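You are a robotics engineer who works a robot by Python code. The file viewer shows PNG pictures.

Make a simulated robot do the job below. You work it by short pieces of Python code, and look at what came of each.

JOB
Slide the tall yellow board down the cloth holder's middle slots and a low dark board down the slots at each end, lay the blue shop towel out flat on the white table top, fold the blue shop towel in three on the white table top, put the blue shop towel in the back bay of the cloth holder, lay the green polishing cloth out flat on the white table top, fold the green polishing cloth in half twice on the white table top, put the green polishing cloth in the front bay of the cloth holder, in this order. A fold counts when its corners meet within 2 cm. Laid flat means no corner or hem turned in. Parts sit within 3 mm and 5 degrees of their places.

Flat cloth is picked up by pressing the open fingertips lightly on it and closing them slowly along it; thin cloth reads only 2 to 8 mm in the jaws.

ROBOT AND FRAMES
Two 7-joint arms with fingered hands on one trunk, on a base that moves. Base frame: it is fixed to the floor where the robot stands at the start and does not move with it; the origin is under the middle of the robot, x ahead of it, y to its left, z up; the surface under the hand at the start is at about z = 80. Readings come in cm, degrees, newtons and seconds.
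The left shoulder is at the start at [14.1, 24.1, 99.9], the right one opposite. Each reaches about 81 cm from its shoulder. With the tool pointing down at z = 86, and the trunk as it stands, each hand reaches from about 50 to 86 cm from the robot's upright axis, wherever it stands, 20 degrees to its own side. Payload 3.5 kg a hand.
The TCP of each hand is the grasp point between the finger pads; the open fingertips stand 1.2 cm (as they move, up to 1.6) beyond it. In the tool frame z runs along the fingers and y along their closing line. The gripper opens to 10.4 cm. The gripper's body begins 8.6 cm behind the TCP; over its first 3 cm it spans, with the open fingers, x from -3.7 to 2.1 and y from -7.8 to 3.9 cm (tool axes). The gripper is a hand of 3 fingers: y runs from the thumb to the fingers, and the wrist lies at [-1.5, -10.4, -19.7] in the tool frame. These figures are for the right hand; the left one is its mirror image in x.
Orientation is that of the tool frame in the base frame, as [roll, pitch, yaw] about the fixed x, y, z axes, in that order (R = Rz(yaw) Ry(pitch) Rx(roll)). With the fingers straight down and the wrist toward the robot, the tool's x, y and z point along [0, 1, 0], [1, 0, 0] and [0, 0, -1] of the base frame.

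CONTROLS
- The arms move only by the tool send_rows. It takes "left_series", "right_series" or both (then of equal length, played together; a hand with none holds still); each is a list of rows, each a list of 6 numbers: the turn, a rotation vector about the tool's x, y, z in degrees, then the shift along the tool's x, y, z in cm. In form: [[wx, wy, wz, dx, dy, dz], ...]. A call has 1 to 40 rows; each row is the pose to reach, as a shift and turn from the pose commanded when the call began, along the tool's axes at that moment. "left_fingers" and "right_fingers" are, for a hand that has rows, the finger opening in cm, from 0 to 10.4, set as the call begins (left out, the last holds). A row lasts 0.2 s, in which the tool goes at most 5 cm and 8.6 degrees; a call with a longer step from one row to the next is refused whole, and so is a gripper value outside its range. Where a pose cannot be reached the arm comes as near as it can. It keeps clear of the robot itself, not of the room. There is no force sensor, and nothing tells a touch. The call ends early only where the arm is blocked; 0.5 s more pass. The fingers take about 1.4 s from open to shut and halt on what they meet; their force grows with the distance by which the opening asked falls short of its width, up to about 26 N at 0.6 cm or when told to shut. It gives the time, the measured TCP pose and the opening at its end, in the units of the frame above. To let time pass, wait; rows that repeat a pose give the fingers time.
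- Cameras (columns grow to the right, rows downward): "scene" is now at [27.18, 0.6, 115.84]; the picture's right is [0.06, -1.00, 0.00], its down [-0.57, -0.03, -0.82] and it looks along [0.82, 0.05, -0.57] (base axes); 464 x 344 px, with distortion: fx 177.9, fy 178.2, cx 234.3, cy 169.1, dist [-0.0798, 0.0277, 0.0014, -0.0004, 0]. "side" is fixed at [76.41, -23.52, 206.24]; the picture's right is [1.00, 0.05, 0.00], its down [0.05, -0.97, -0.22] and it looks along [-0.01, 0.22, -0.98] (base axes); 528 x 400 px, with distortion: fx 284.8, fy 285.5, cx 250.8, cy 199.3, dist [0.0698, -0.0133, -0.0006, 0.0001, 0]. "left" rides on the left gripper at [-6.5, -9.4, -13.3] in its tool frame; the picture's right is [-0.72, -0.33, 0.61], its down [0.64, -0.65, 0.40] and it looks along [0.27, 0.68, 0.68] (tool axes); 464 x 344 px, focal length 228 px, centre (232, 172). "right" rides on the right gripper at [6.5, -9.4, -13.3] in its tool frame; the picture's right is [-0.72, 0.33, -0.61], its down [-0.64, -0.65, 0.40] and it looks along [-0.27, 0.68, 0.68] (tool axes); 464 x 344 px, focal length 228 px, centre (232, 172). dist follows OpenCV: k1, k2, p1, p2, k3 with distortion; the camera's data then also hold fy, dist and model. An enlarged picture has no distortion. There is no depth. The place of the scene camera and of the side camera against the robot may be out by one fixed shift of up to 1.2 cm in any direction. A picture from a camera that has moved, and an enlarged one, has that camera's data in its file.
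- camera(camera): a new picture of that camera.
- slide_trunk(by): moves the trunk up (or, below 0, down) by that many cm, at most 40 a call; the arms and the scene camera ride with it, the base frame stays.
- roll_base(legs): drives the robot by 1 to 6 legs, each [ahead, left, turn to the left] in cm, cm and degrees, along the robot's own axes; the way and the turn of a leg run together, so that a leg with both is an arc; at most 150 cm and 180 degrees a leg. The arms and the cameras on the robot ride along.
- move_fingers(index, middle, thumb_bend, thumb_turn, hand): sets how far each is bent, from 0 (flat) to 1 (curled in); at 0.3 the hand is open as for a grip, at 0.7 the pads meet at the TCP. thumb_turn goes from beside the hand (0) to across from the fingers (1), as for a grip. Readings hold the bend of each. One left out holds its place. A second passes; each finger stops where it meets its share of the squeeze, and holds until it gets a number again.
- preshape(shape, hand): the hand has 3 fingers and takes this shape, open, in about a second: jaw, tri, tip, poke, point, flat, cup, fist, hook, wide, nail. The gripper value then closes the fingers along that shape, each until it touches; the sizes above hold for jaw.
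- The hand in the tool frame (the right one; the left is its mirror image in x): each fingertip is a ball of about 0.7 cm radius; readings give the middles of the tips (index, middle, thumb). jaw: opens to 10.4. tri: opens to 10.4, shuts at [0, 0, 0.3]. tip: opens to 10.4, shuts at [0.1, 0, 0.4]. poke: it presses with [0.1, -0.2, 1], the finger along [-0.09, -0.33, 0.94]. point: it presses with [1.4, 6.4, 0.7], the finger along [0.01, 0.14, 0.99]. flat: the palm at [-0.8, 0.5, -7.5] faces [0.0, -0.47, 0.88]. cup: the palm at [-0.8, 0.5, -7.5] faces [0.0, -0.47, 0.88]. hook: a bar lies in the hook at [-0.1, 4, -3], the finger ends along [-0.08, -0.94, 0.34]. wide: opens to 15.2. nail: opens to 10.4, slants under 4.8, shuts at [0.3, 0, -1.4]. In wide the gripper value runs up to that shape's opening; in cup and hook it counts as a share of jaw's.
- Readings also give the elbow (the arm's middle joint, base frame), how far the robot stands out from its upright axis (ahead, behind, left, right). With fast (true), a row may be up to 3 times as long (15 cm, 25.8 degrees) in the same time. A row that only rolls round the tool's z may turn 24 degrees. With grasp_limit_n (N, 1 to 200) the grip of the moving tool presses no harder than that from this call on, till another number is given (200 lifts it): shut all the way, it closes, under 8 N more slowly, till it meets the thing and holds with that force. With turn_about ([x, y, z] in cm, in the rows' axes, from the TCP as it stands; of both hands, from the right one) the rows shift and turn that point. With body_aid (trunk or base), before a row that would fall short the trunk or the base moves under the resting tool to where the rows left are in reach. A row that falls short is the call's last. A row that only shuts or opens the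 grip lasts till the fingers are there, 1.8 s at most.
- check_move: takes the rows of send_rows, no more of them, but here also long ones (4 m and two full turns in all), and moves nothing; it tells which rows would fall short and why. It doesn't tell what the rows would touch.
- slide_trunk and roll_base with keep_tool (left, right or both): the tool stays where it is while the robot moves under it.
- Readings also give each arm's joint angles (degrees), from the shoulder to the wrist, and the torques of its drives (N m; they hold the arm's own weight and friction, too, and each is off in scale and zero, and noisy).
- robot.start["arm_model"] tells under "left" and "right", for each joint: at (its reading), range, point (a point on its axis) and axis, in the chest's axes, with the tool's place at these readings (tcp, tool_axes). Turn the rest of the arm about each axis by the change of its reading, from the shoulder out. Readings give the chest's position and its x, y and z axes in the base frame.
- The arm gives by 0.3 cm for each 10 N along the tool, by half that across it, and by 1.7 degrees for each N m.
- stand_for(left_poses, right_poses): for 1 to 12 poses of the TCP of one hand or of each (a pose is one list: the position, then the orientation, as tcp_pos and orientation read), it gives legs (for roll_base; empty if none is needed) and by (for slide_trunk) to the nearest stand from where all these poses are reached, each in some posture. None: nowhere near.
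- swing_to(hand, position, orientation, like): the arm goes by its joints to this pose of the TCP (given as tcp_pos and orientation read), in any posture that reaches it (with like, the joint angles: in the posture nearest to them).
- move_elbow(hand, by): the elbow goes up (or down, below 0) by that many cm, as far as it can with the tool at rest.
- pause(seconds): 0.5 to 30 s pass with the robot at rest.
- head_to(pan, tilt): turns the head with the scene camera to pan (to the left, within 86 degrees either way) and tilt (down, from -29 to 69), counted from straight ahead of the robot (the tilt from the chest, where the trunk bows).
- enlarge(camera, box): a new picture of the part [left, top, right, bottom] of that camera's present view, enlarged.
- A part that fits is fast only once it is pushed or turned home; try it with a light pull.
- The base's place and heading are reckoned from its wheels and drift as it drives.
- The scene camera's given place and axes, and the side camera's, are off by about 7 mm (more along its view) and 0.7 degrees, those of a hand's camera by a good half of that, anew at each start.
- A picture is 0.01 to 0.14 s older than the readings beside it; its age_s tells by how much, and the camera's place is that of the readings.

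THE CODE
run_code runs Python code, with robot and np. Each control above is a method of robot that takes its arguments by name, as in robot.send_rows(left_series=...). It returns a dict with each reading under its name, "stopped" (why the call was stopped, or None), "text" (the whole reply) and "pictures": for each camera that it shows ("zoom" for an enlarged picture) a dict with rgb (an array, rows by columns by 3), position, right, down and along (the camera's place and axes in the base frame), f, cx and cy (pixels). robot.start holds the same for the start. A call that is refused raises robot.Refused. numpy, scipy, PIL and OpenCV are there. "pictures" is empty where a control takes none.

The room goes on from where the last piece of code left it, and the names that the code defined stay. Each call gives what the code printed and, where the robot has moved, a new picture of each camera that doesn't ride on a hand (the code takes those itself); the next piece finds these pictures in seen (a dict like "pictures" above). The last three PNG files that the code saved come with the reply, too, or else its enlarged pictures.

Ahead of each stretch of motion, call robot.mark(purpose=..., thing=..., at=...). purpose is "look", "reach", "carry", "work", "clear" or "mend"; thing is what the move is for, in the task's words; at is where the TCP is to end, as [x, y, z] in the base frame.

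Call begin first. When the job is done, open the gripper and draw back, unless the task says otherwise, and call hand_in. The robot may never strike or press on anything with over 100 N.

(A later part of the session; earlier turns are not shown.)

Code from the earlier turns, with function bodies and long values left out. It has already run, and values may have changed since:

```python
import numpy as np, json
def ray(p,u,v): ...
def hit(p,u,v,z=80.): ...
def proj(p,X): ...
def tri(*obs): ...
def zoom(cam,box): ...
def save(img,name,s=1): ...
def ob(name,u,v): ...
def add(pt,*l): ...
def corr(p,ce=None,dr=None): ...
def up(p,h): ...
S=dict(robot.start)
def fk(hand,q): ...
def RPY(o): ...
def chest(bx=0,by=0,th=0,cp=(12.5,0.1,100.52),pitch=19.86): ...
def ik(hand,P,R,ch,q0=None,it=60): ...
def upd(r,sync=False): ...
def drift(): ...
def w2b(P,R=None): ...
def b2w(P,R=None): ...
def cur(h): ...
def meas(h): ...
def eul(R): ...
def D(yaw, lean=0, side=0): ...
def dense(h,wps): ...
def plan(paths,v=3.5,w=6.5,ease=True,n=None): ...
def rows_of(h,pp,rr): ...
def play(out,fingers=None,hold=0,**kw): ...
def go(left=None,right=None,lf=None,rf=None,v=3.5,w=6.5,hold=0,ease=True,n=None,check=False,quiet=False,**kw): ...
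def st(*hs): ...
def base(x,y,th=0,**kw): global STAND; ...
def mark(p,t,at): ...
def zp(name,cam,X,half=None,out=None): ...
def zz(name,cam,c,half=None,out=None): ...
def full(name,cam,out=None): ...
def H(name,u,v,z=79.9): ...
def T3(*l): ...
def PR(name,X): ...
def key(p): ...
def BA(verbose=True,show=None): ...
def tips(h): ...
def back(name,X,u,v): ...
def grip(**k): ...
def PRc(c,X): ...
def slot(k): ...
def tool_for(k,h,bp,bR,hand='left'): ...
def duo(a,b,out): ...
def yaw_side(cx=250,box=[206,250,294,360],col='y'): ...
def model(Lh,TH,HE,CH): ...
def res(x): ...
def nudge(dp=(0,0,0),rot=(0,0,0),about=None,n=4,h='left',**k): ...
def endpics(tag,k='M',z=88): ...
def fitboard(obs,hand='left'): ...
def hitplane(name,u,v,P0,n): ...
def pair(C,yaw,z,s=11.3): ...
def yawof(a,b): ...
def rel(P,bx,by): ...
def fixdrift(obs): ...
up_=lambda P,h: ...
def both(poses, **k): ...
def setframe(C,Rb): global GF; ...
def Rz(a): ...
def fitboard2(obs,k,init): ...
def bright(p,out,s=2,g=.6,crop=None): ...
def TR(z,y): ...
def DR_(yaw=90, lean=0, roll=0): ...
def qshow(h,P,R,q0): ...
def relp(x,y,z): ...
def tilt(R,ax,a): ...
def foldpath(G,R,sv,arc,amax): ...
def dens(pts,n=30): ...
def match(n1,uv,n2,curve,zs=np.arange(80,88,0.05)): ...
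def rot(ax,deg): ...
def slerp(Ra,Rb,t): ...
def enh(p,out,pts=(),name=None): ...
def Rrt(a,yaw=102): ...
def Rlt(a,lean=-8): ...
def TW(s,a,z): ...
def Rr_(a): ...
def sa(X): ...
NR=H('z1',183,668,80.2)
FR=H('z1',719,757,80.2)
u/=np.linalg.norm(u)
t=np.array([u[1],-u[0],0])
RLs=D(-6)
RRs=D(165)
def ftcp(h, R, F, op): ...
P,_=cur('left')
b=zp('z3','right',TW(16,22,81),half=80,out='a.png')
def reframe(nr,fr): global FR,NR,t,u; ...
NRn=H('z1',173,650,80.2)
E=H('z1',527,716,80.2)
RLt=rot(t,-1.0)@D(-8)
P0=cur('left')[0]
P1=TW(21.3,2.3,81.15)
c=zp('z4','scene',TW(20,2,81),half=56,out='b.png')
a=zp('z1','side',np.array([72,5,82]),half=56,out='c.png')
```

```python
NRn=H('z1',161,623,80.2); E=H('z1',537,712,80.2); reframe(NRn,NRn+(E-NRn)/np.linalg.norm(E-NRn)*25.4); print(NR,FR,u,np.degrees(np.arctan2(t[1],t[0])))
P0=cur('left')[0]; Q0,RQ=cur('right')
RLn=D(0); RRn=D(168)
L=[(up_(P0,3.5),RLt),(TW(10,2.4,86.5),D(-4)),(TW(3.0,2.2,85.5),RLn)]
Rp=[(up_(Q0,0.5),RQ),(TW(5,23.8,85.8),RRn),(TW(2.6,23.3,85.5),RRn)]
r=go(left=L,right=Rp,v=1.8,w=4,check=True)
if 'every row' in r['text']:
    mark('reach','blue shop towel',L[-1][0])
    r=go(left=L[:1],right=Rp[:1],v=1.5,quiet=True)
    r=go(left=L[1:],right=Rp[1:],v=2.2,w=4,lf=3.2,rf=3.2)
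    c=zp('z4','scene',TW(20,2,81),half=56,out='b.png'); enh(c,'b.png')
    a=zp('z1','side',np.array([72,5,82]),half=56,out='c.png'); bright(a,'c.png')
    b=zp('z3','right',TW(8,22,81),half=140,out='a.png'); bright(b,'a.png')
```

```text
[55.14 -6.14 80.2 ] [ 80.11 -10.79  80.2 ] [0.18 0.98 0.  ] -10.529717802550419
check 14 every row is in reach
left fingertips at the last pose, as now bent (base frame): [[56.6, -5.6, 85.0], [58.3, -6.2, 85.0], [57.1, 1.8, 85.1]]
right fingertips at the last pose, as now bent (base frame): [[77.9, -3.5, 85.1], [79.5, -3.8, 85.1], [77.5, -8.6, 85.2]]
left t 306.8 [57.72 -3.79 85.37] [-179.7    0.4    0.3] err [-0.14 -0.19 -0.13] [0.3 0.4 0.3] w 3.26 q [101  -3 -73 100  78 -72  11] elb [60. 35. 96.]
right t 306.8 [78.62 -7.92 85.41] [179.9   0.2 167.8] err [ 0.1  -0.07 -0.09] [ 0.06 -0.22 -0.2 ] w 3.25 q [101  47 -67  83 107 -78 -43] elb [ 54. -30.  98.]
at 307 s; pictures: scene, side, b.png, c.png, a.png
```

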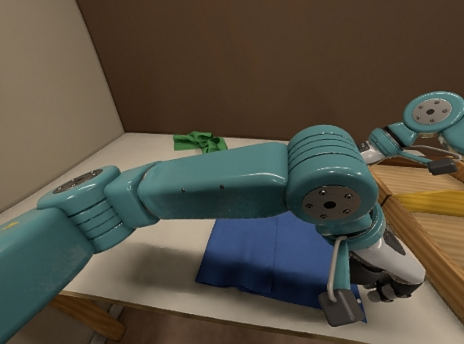

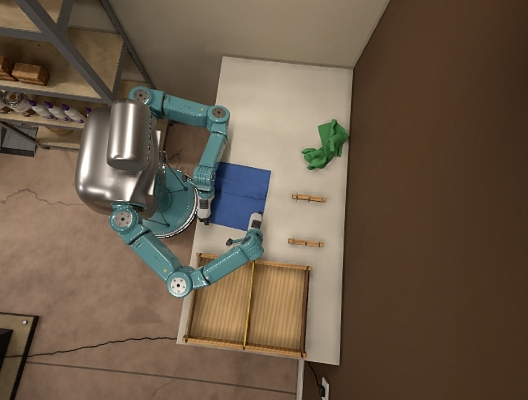

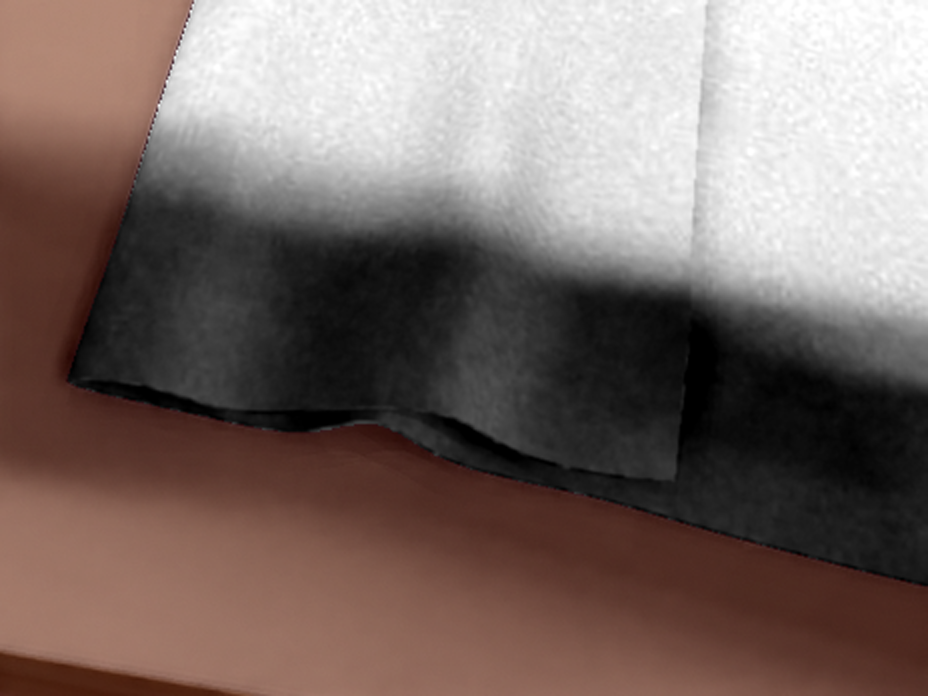

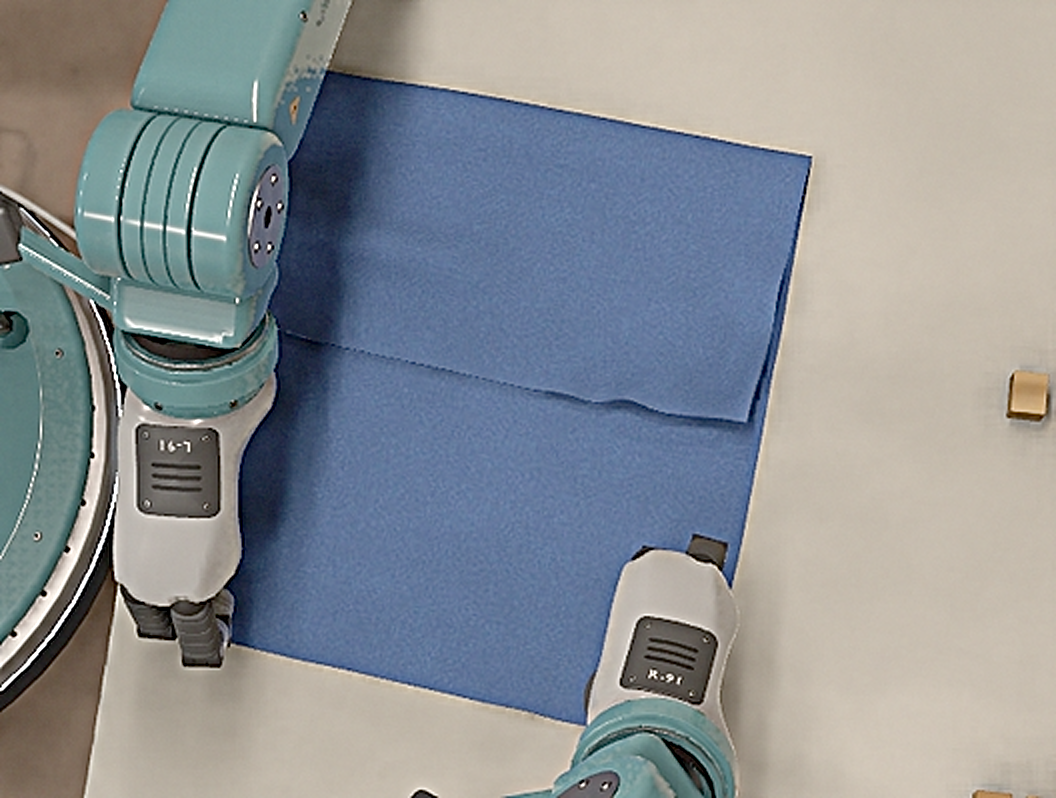

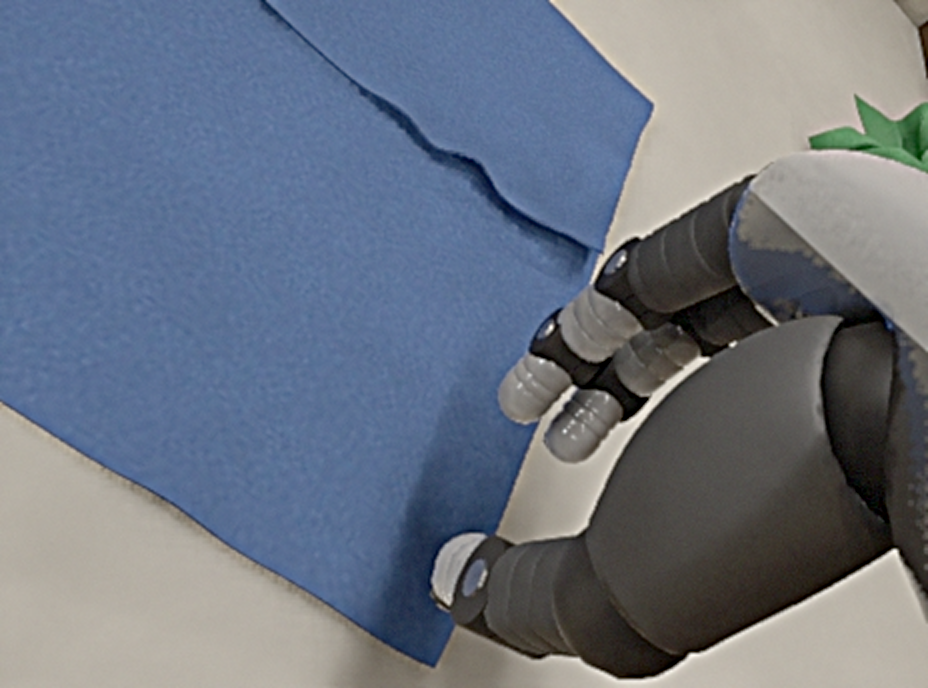

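```python
print('near corner',sa(H('z4',676,481,80.4)),'near crease',sa(H('z4',68,380,80.5)))
print('far corner',sa(T3(('z1',748,421),('z3',603,250))[0]),'far crease',sa(T3(('z1',812,157),('z3',654,104))[0]))
print('FR by right cam',sa(H('z3',436,667,80.2)),'hem',sa(H('z1',233,643,80.2)),sa(H('z1',585,725,80.2)))
T=tips('left').copy(); T[:,2]=80.2; print([sa(x) for x in T])
c=zp('z5','left',TW(2.5,2,80.2),half=70,out='a.png'); enh(c,'a.png',T,'z5')
T=tips('right').copy(); T[:,2]=80.2; print([sa(x) for x in T])
c=zp('z6','right',TW(2.5,23,80.2),half=70,out='b.png'); enh(c,'b.png',T,'z6')
```

```text
near corner [15.01  0.54 80.4 ] near crease [28.3  -0.82 80.5 ]
far corner [15.48 24.85 81.68] far crease [29.5  25.07 80.15]
FR by right cam [-0.35 25.79 80.2 ] hem [-0.14  3.54 80.2 ] [-0.07 20.53 80.2 ]
[array([ 0.47,  1.87, 80.2 ]), array([ 0.71,  3.63, 80.2 ]), array([ 5.18,  1.62, 80.2 ])]
[array([ 4.97, 22.89, 80.2 ]), array([ 4.76, 24.54, 80.2 ]), array([ 0.21, 23.37, 80.2 ])]
at 307 s; pictures: a.png, b.png
```

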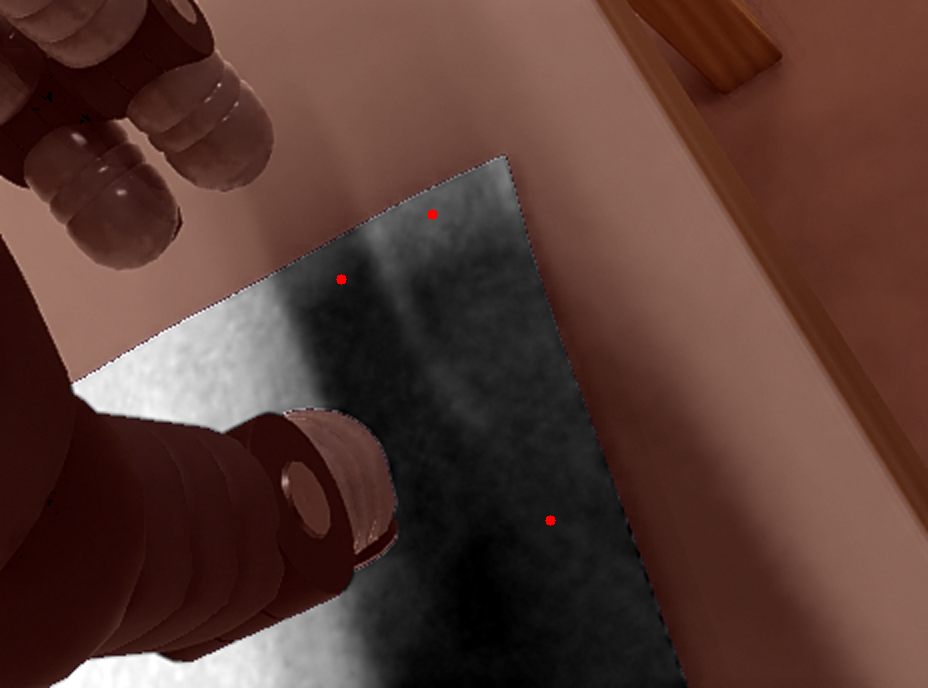

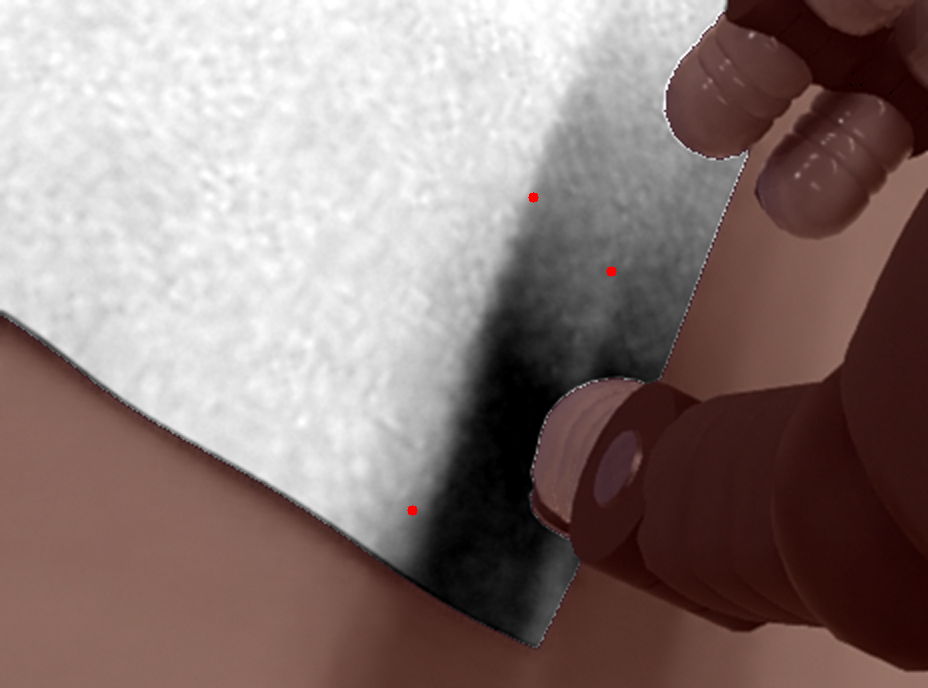

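```python
RLn=D(-6); RRn=D(169)
GL=TW(2.9,2.0,81.05); GR=TW(2.35,23.6,81.05)
mark('reach','blue shop towel',GL)
r=go(left=[(up_(GL,1.0),RLn),(GL,RLn)],right=[(up_(GR,1.0),RRn),(GR,RRn)],v=1.0,w=3)
print([sa(x) for x in tips('left')],[sa(x) for x in tips('right')])
GL=GL+u*1.0; GR=GR+u*1.0
r=go(left=[(GL,RLn)],right=[(GR,RRn)],n=7,lf=0,rf=0,grasp_limit_n=7.5)
print(S['left_fingertips'],S['right_fingertips'])
c=zp('z5','left',GL,half=80,out='a.png'); bright(c,'a.png')
c=zp('z6','right',GR,half=80,out='b.png'); bright(c,'b.png')
a=zp('z1','side',np.array([72,5,82]),half=56,out='c.png'); bright(a,'c.png')
```

```text
left t 308.4 [57.59 -3.88 81.25] [179.9   0.   -5.9] err [-0.05 -0.22  0.2 ] [-0.1   0.01  0.1 ] w 3.29 q [ 99  -1 -79  99  80 -66   2] elb [60. 36. 95.]
right t 308.4 [78.87 -8.15 81.32] [179.9   0.3 168.8] err [ 0.09 -0.    0.27] [ 0.04 -0.31 -0.2 ] w 3.25 q [ 96  47 -68  82 106 -75 -47] elb [ 53. -29.  96.]
[array([ 0.43,  1.58, 80.86]), array([ 0.44,  3.28, 80.83]), array([ 5.1 ,  1.77, 80.92])] [array([ 4.77, 23.13, 80.93]), array([ 4.59, 24.79, 80.9 ]), array([ 0.02, 23.7 , 81.06])]
left t 310.3 [57.86 -2.96 81.42] [179.9   0.   -5.9] err [ 0.04 -0.28  0.37] [-0.1   0.01  0.1 ] w 0.0 q [ 99   0 -79 100  80 -66   2] elb [60. 36. 95.]
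right t 310.3 [79.04 -7.13 81.33] [180.    0.2 168.8] err [0.09 0.03 0.28] [-0.04 -0.2  -0.2 ] w 0.01 q [ 97  46 -68  83 105 -75 -46] elb [ 54. -29.  96.]
[[-0.72, 0.35, 0.5], [1.16, 0.47, 0.5], [0.08, -1.15, 0.45]] [[0.66, 0.29, 0.38], [-1.11, 0.04, 0.34], [0.04, -0.61, 0.32]]
at 311 s; pictures: scene, side, a.png, b.png, c.png
```

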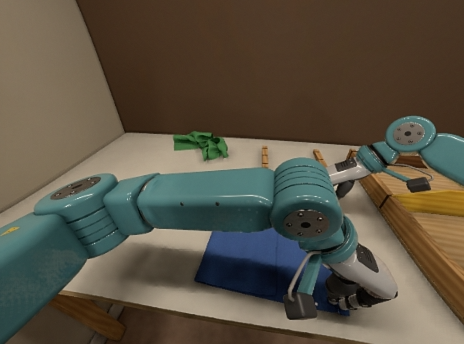

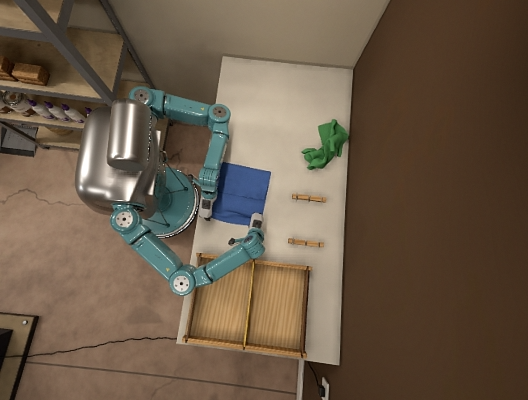

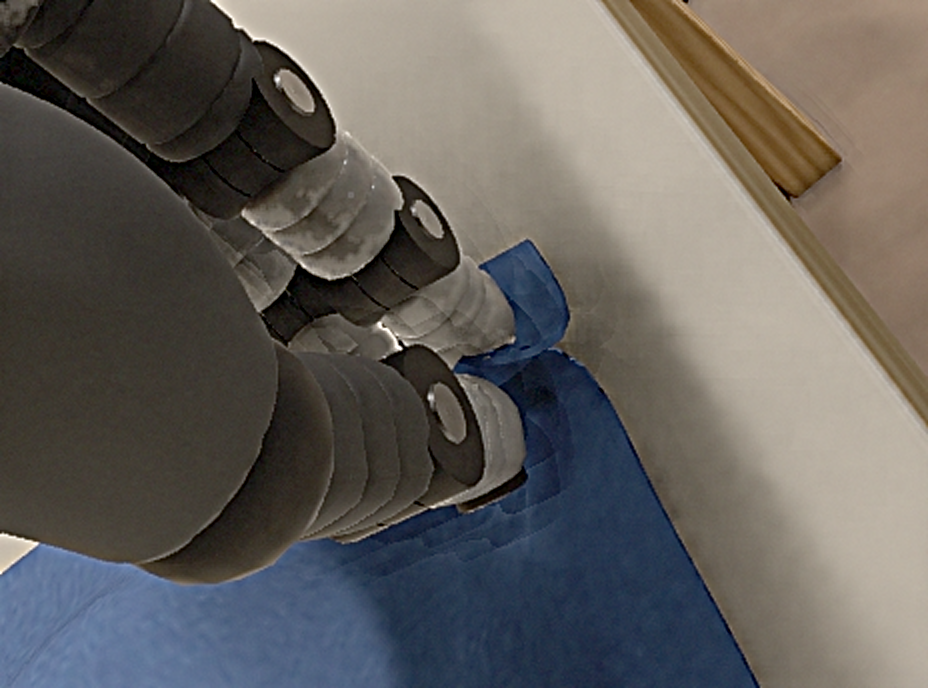

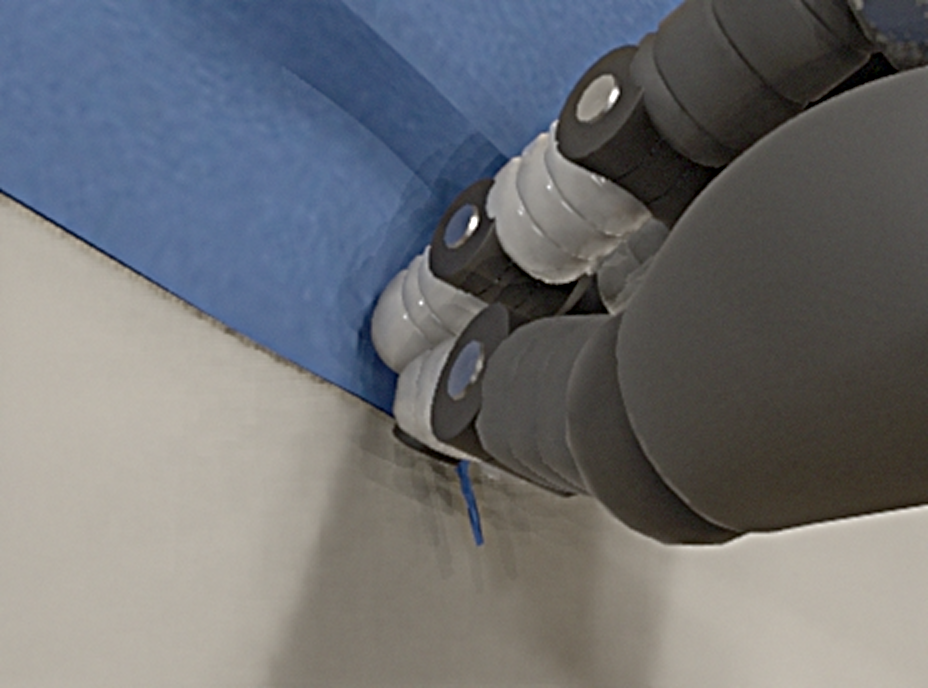

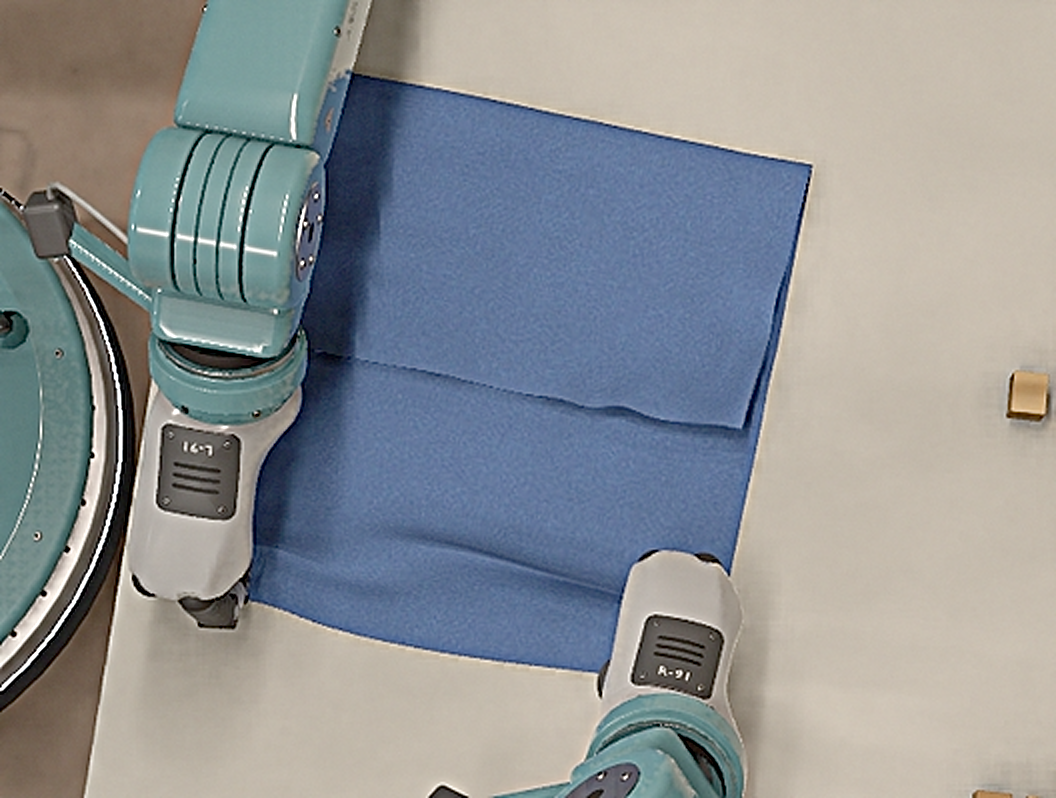

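```python
c=zp('z5','left',GR,half=30,out='a.png'); bright(c,'a.png')
c=zp('z6','right',GR,half=45,out='b.png'); bright(c,'b.png')
c=zp('z7','scene',GR,half=22,out='c.png'); bright(c,'c.png')
print([sa(x) for x in tips('right')]); print(sa(H('z1',600,673,80.2)),sa(H('z1',400,648,80.2)),sa(H('z1',255,603,80.2)))
```

```text
[array([ 3.69, 23.02, 80.95]), array([ 3.42, 24.79, 80.99]), array([ 2.79, 23.63, 81.01])]
[ 2.46 20.64 80.2 ] [ 1.44 11.23 80.2 ] [ 1.94  4.05 80.2 ]
at 311 s; pictures: a.png, b.png, c.png
```

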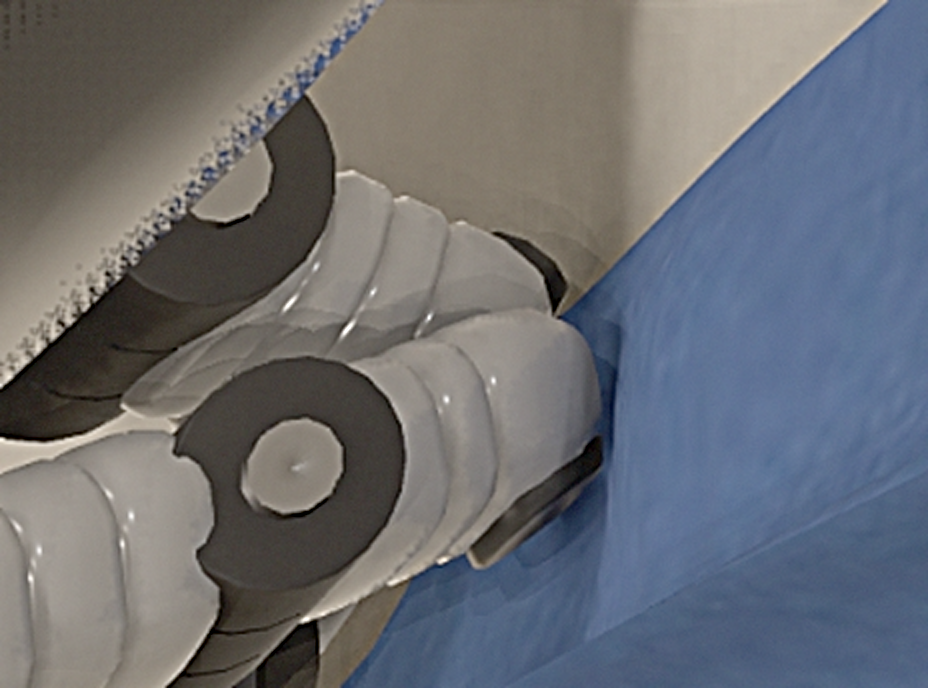

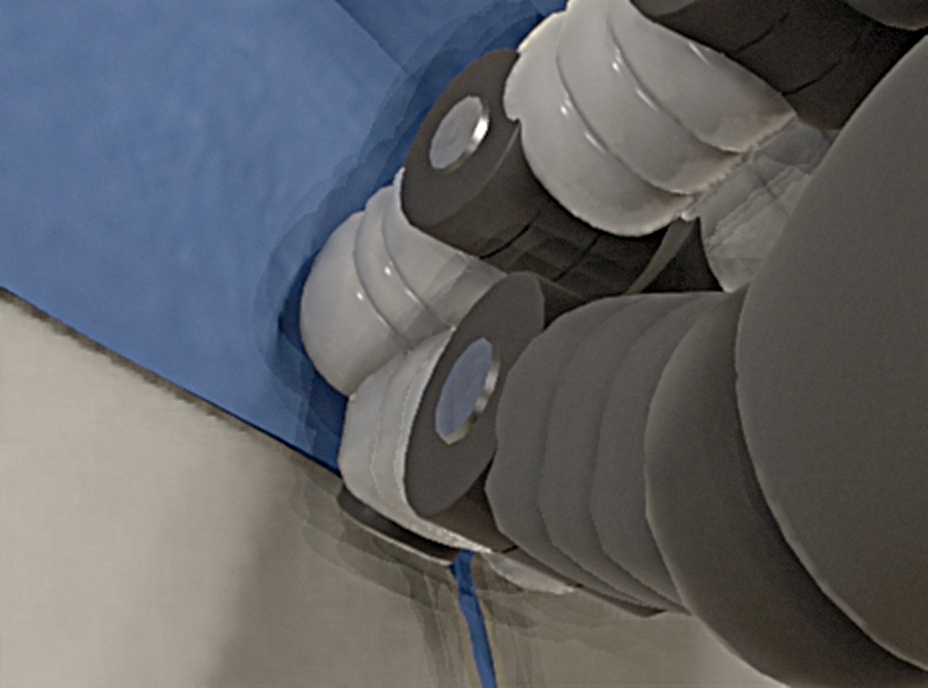

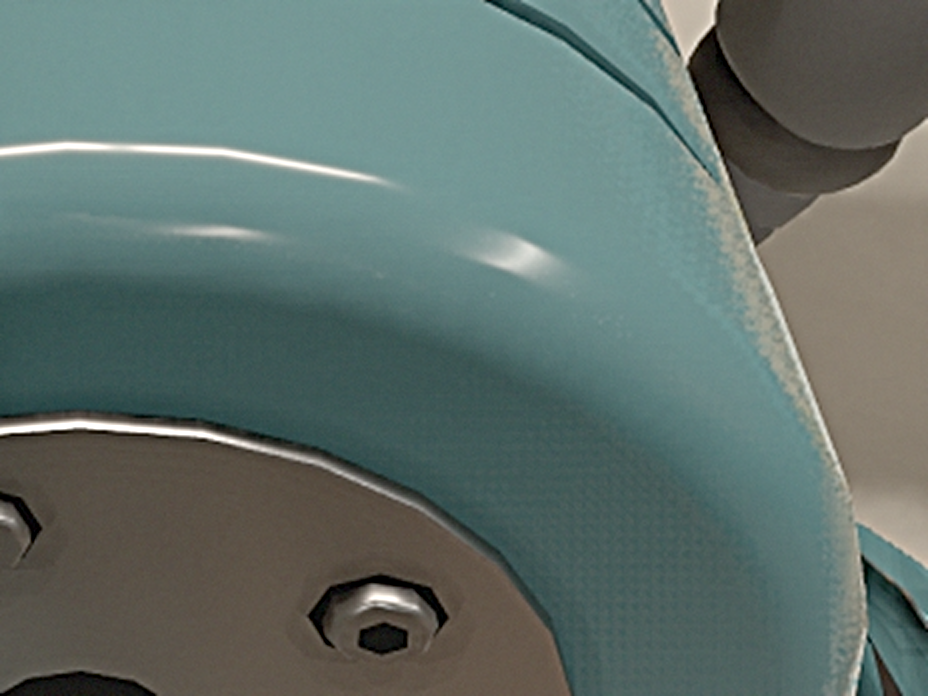

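```python
mark('mend','blue shop towel',GR-u*1.0)
r=go(right=[(GR-u*1.0,RRn)],n=4,rf=3.8,grasp_limit_n=20)
print([sa(x) for x in tips('right')])
c=zp('z5','left',GR,half=36,out='a.png'); bright(c,'a.png')
c=zp('z6','right',GR,half=75,out='b.png'); bright(c,'b.png')
a=zp('z1','side',np.array([72,5,82]),half=56,out='c.png'); bright(a,'c.png')
```

```text
right t 312.1 [78.8  -8.1  81.12] [179.9   0.2 168.8] err [0.03 0.05 0.07] [ 0.06 -0.22 -0.2 ] w 4.11 q [ 97  47 -69  83 107 -74 -48] elb [ 53. -30.  97.]
[array([ 5.17, 23.01, 80.69]), array([ 5.23, 24.78, 80.76]), array([-0.28, 23.53, 80.79])]
at 312 s; pictures: scene, side, a.png, b.png, c.png
```

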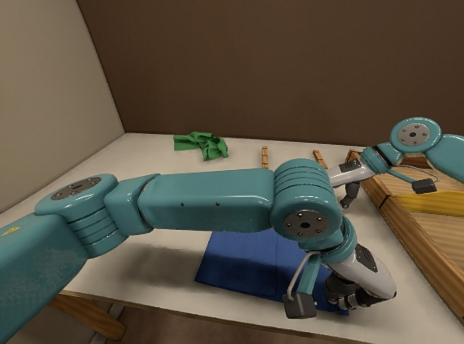

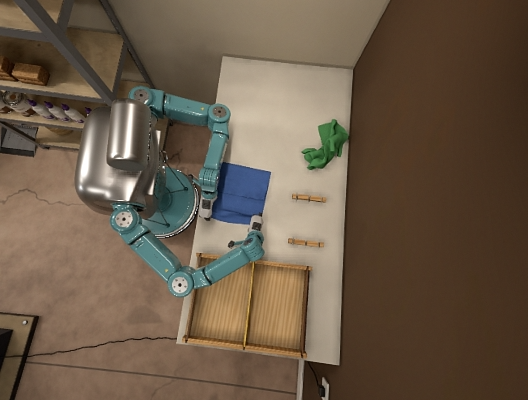

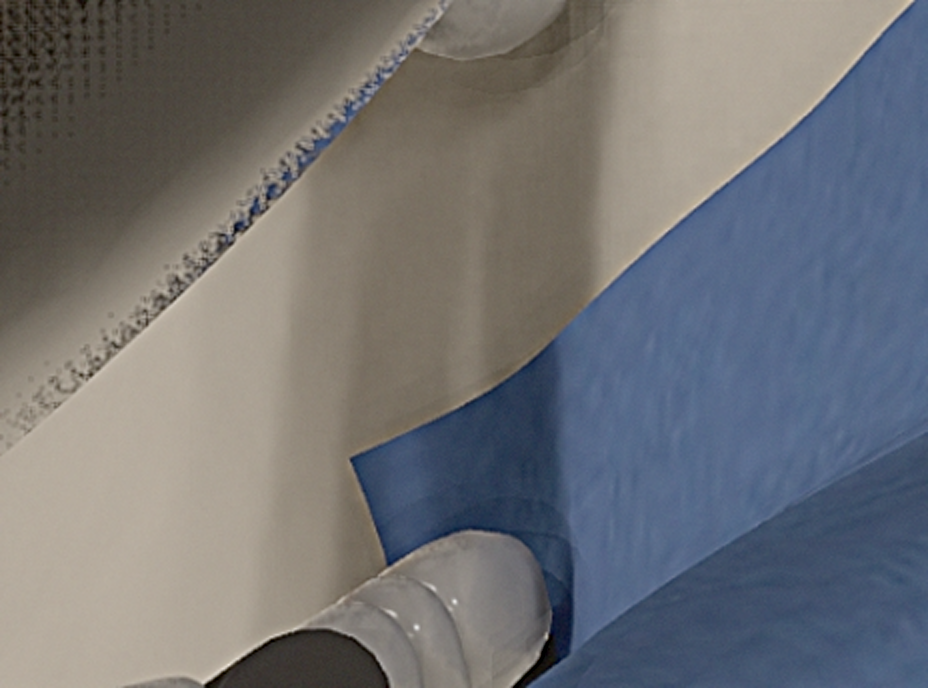

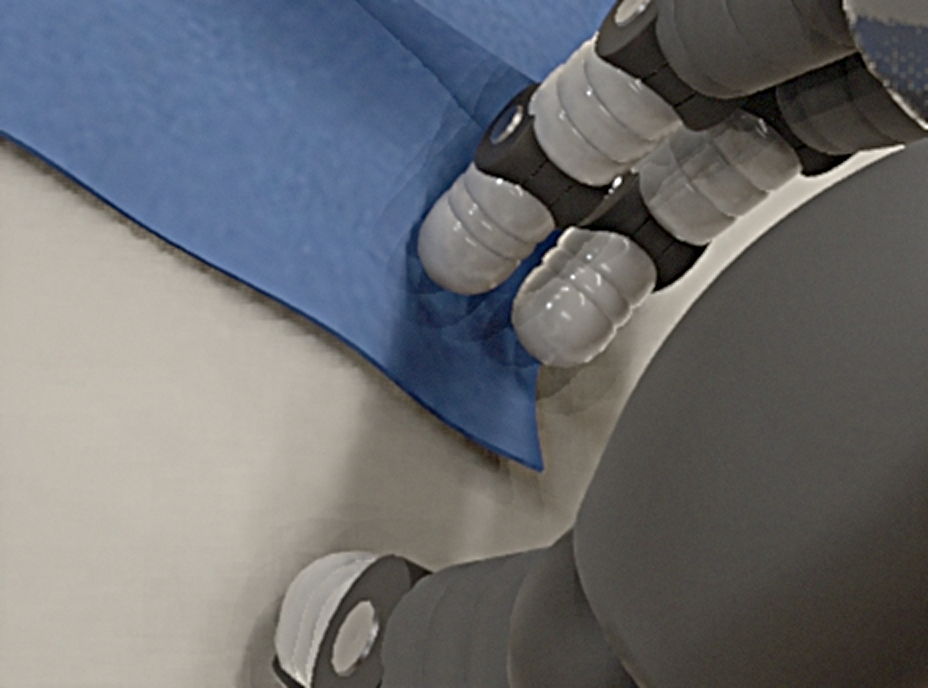

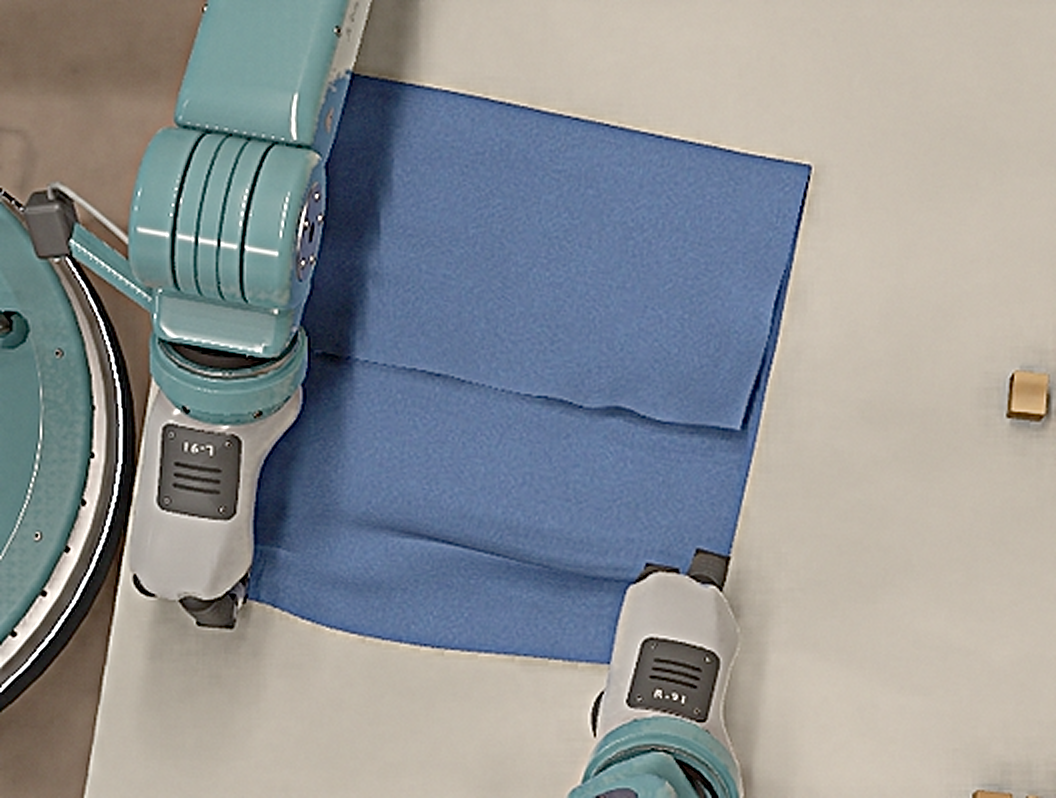

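```python
print('corner',sa(H('z6',542,470,80.6)),sa(H('z5',352,459,80.6)),sa(T3(('z6',542,470),('z5',352,459))[0]))
RRn=rot(t,-2.0)@D(169)
P=cur('right')[0]; P[2]=81.15
mark('mend','blue shop towel',P-u*2.8)
r=go(right=[(P,RRn),(P-u*2.8,RRn)],v=0.6,w=1)
print([sa(x) for x in tips('right')])
c=zp('z6','right',GR-u*2,half=90,out='b.png'); bright(c,'b.png')
a=zp('z1','side',np.array([72,5,82]),half=56,out='c.png'); bright(a,'c.png')
```

```text
corner [ 2.87 25.57 80.6 ] [ 3.28 26.32 80.6 ] [ 3.21 25.87 80.54]
right t 314.6 [ 78.27 -10.77  81.31] [-178.4    0.1  168.8] err [0.01 0.13 0.16] [ 0.38 -0.16 -0.2 ] w 3.92 q [ 97  50 -68  82 107 -77 -50] elb [ 53. -30.  97.]
[array([ 2.25, 22.89, 80.85]), array([ 2.18, 24.72, 80.81]), array([-3.01, 23.5 , 81.05])]
at 315 s; pictures: scene, side, b.png, c.png
```

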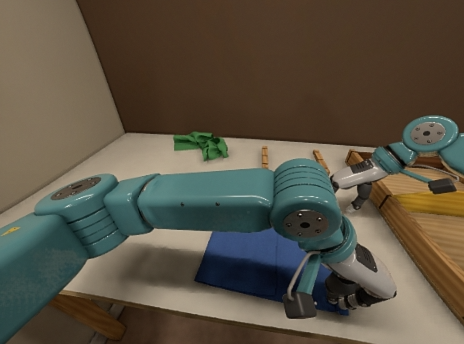

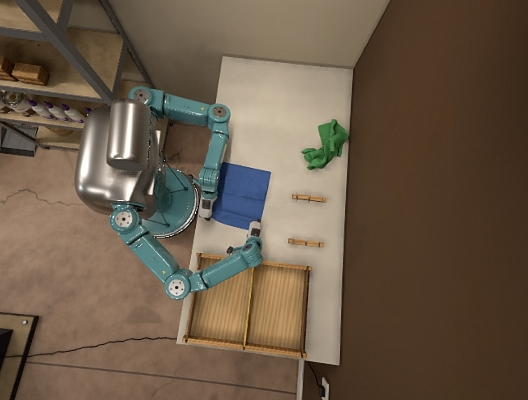

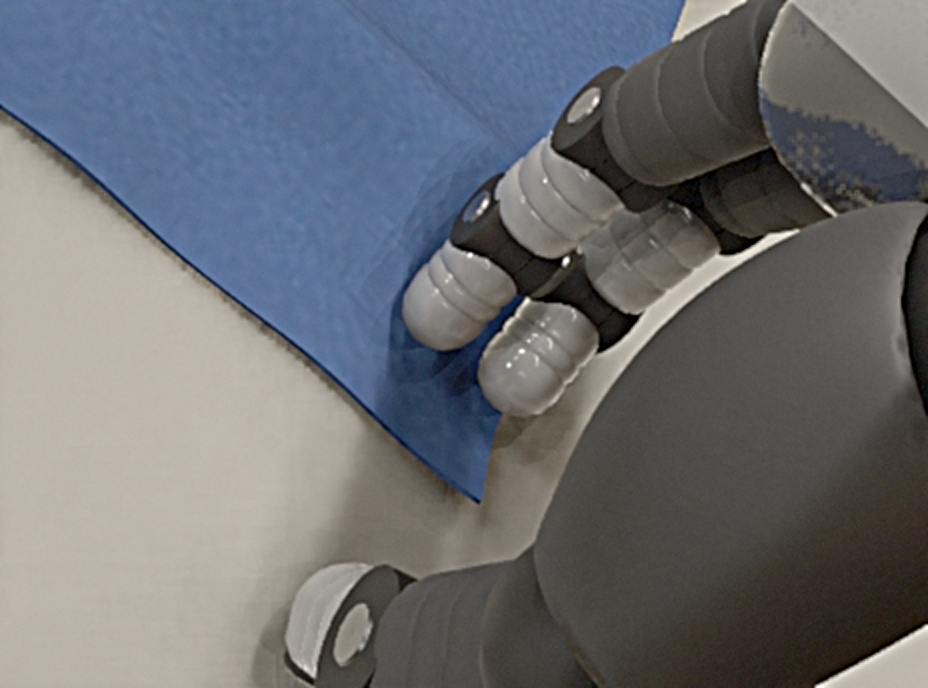

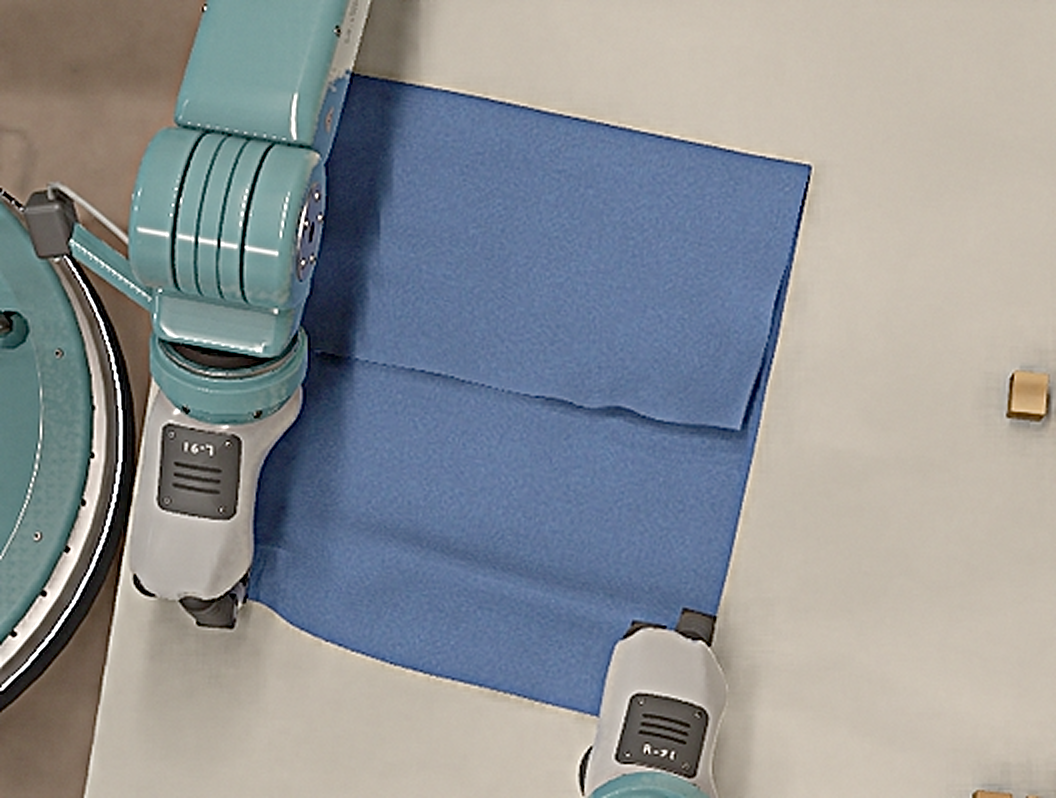

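```python
cc=sa(H('z6',480,503,80.5)); hh=sa(H('z6',375,412,80.3)); print(cc,hh)
GR=TW(hh[0]+0.45+2.6,23.5,81.05)
P=cur('right')[0]
mark('reach','blue shop towel',GR)
r=go(right=[(up_(P,1.3),RRn),(up_(GR,1.6),RRn),(GR,RRn)],v=1.0,w=2)
print([sa(x) for x in tips('right')])
GR=GR+u*1.0
r=go(right=[(GR,RRn)],n=7,rf=0,grasp_limit_n=7.5)
print(S['right_fingertips'])
c=zp('z5','left',GR,half=36,out='a.png'); bright(c,'a.png')
c=zp('z6','right',GR,half=75,out='b.png'); bright(c,'b.png')
a=zp('z1','side',np.array([72,5,82]),half=56,out='c.png'); bright(a,'c.png')
```

```text
[-0.4  25.23 80.5 ] [-0.15 23.03 80.3 ]
right t 316.6 [78.78 -7.48 81.27] [-178.2    0.1  169. ] err [0.   0.11 0.22] [ 0.18 -0.12  0.  ] w 3.89 q [ 97  46 -68  83 104 -76 -45] elb [ 54. -29.  96.]
[array([ 5.56, 23.  , 80.73]), array([ 5.51, 24.6 , 80.76]), array([ 0.32, 23.4 , 81.02])]
right t 318.8 [78.98 -6.66 81.3 ] [-178.    -0.   168.7] err [ 0.02 -0.06  0.25] [ 0.    0.02 -0.3 ] w 0.0 q [ 98  45 -70  82 105 -75 -44] elb [ 54. -29.  97.]
[[0.55, 0.25, 0.39], [-1.15, -0.02, 0.41], [0.07, -0.74, 0.36]]
at 319 s; pictures: scene, side, a.png, b.png, c.png
```

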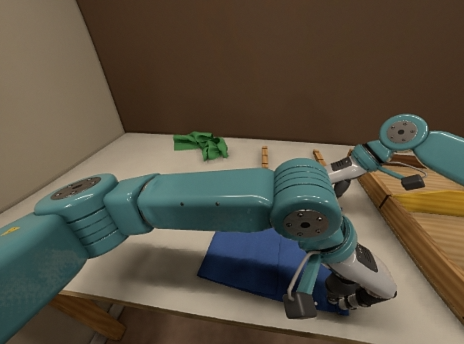

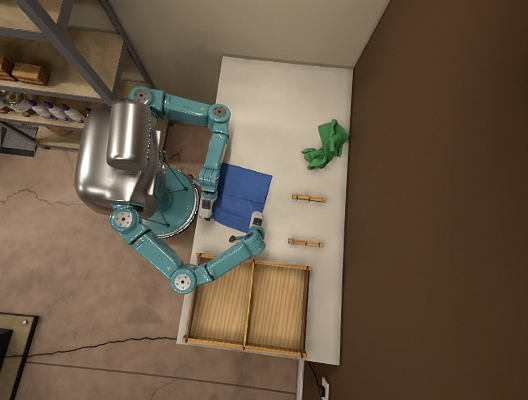

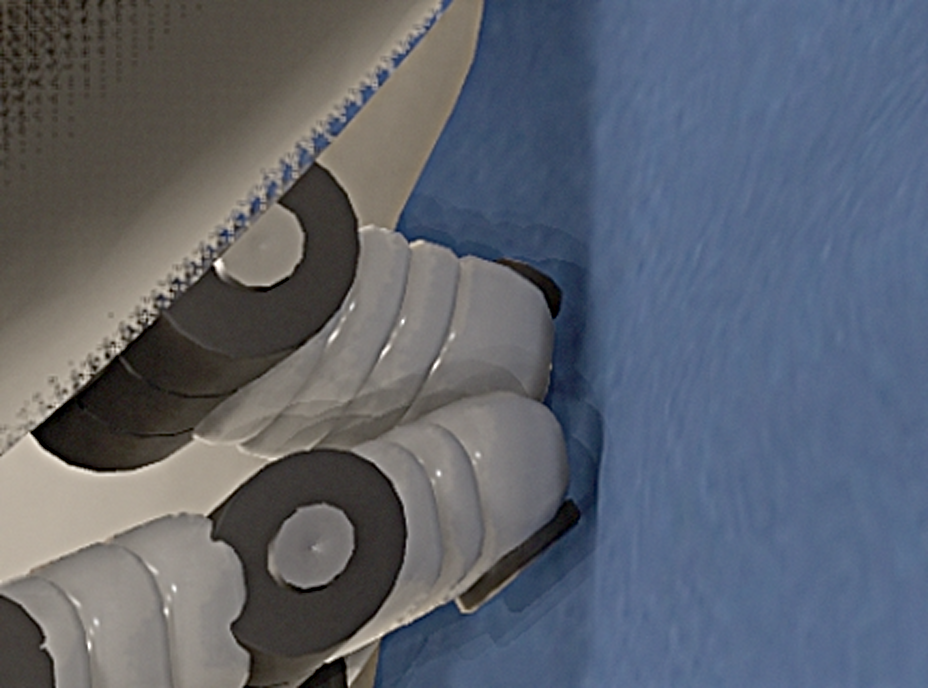

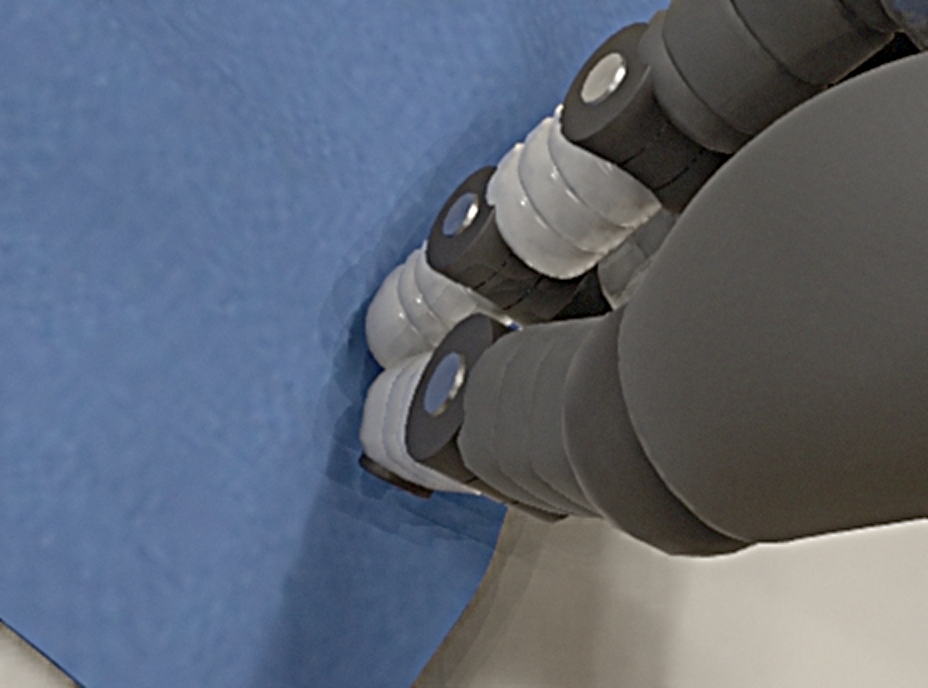

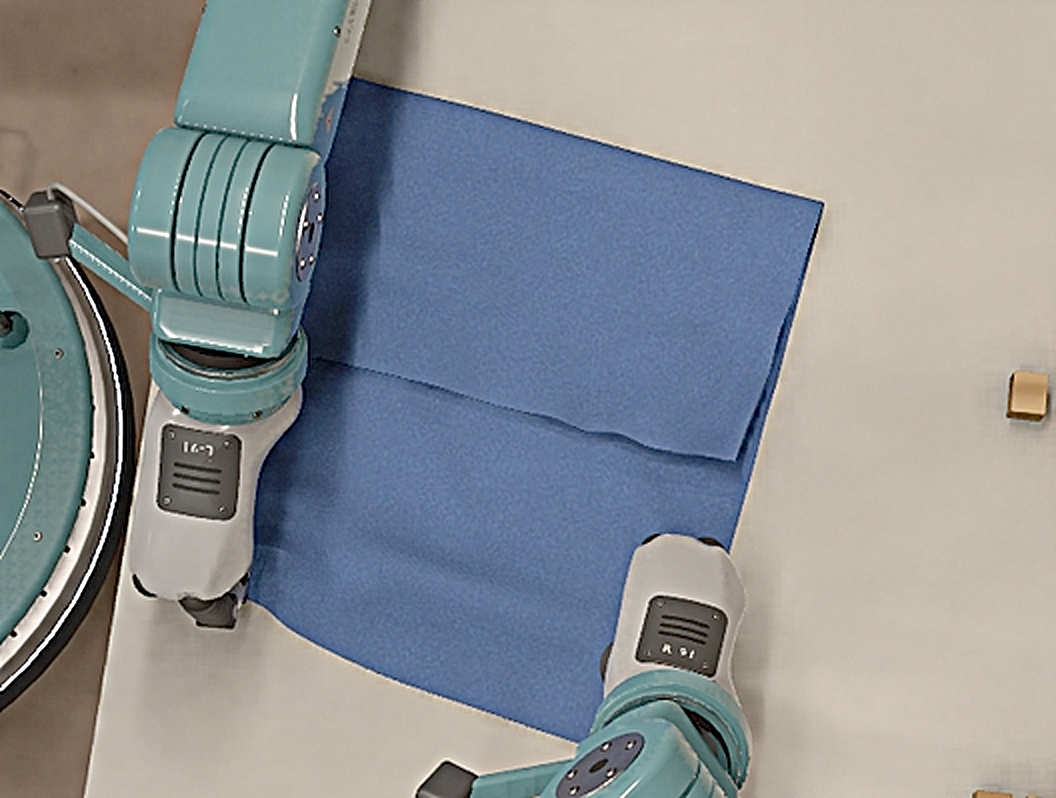

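```python
c1=H('z1',823,203,81.5); c2=H('z1',355,78,81); e1=H('z1',577,742,80.2); e2=H('z1',400,680,80.2); f1=H('z1',733,552,80.2); f2=H('z1',765,430,80.2)
tt=(c1-c2)*[1,1,0]; tt/=np.linalg.norm(tt); uu=(c1-f1)*[1,1,0]; uu/=np.linalg.norm(uu); print(tt,uu)
u=uu+np.array([-tt[1],tt[0],0]); u/=np.linalg.norm(u); t=np.array([u[1],-u[0],0]); print(np.degrees(np.arctan2(t[1],t[0])))
FR=f1+u*((e1-f1)@u); NR=FR-t*25.4; print(NR,FR,sa(c1),sa(c2),sa(H('z1',737,461,81.7)),sa(cur('left')[0]))
RRn=rot(t,-1.0)@D(166)
P=cur('right')[0]; GR=TW(3.0,23.4,80.85)
mark('reach','blue shop towel',GR)
r=go(right=[(up_(P,1.6),RRn)],v=1.0,quiet=True)
r=go(right=[(up_(GR,2.2),RRn)],n=3,rf=3.6,grasp_limit_n=20)
T=tips('right').copy(); T[:,2]=80.2; print([sa(x) for x in T])
c=zp('z6','right',TW(2.5,23,80.2),half=75,out='b.png'); enh(c,'b.png',T,'z6')
```

```text
[ 0.97 -0.23  0.  ] [0.21 0.98 0.  ]
-12.611032399343701
[54.79 -6.26 80.2 ] [ 79.58 -11.81  80.2 ] [28.06 25.22 81.5 ] [28.31  1.53 81.  ] [14.6  24.47 81.7 ] [ 4.16  2.18 81.05]
right t 321.2 [78.13 -8.49 83.  ] [-178.8    0.2  166.2] err [-0.14 -0.05 -0.05] [-0.24 -0.12  0.2 ] w 3.28 q [ 99  49 -68  86 105 -76 -42] elb [ 53. -30.  97.]
[array([ 5.38, 22.66, 80.2 ]), array([ 5.35, 24.41, 80.2 ]), array([ 0.36, 23.19, 80.2 ])]
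at 321 s; pictures: scene, side, b.png
```

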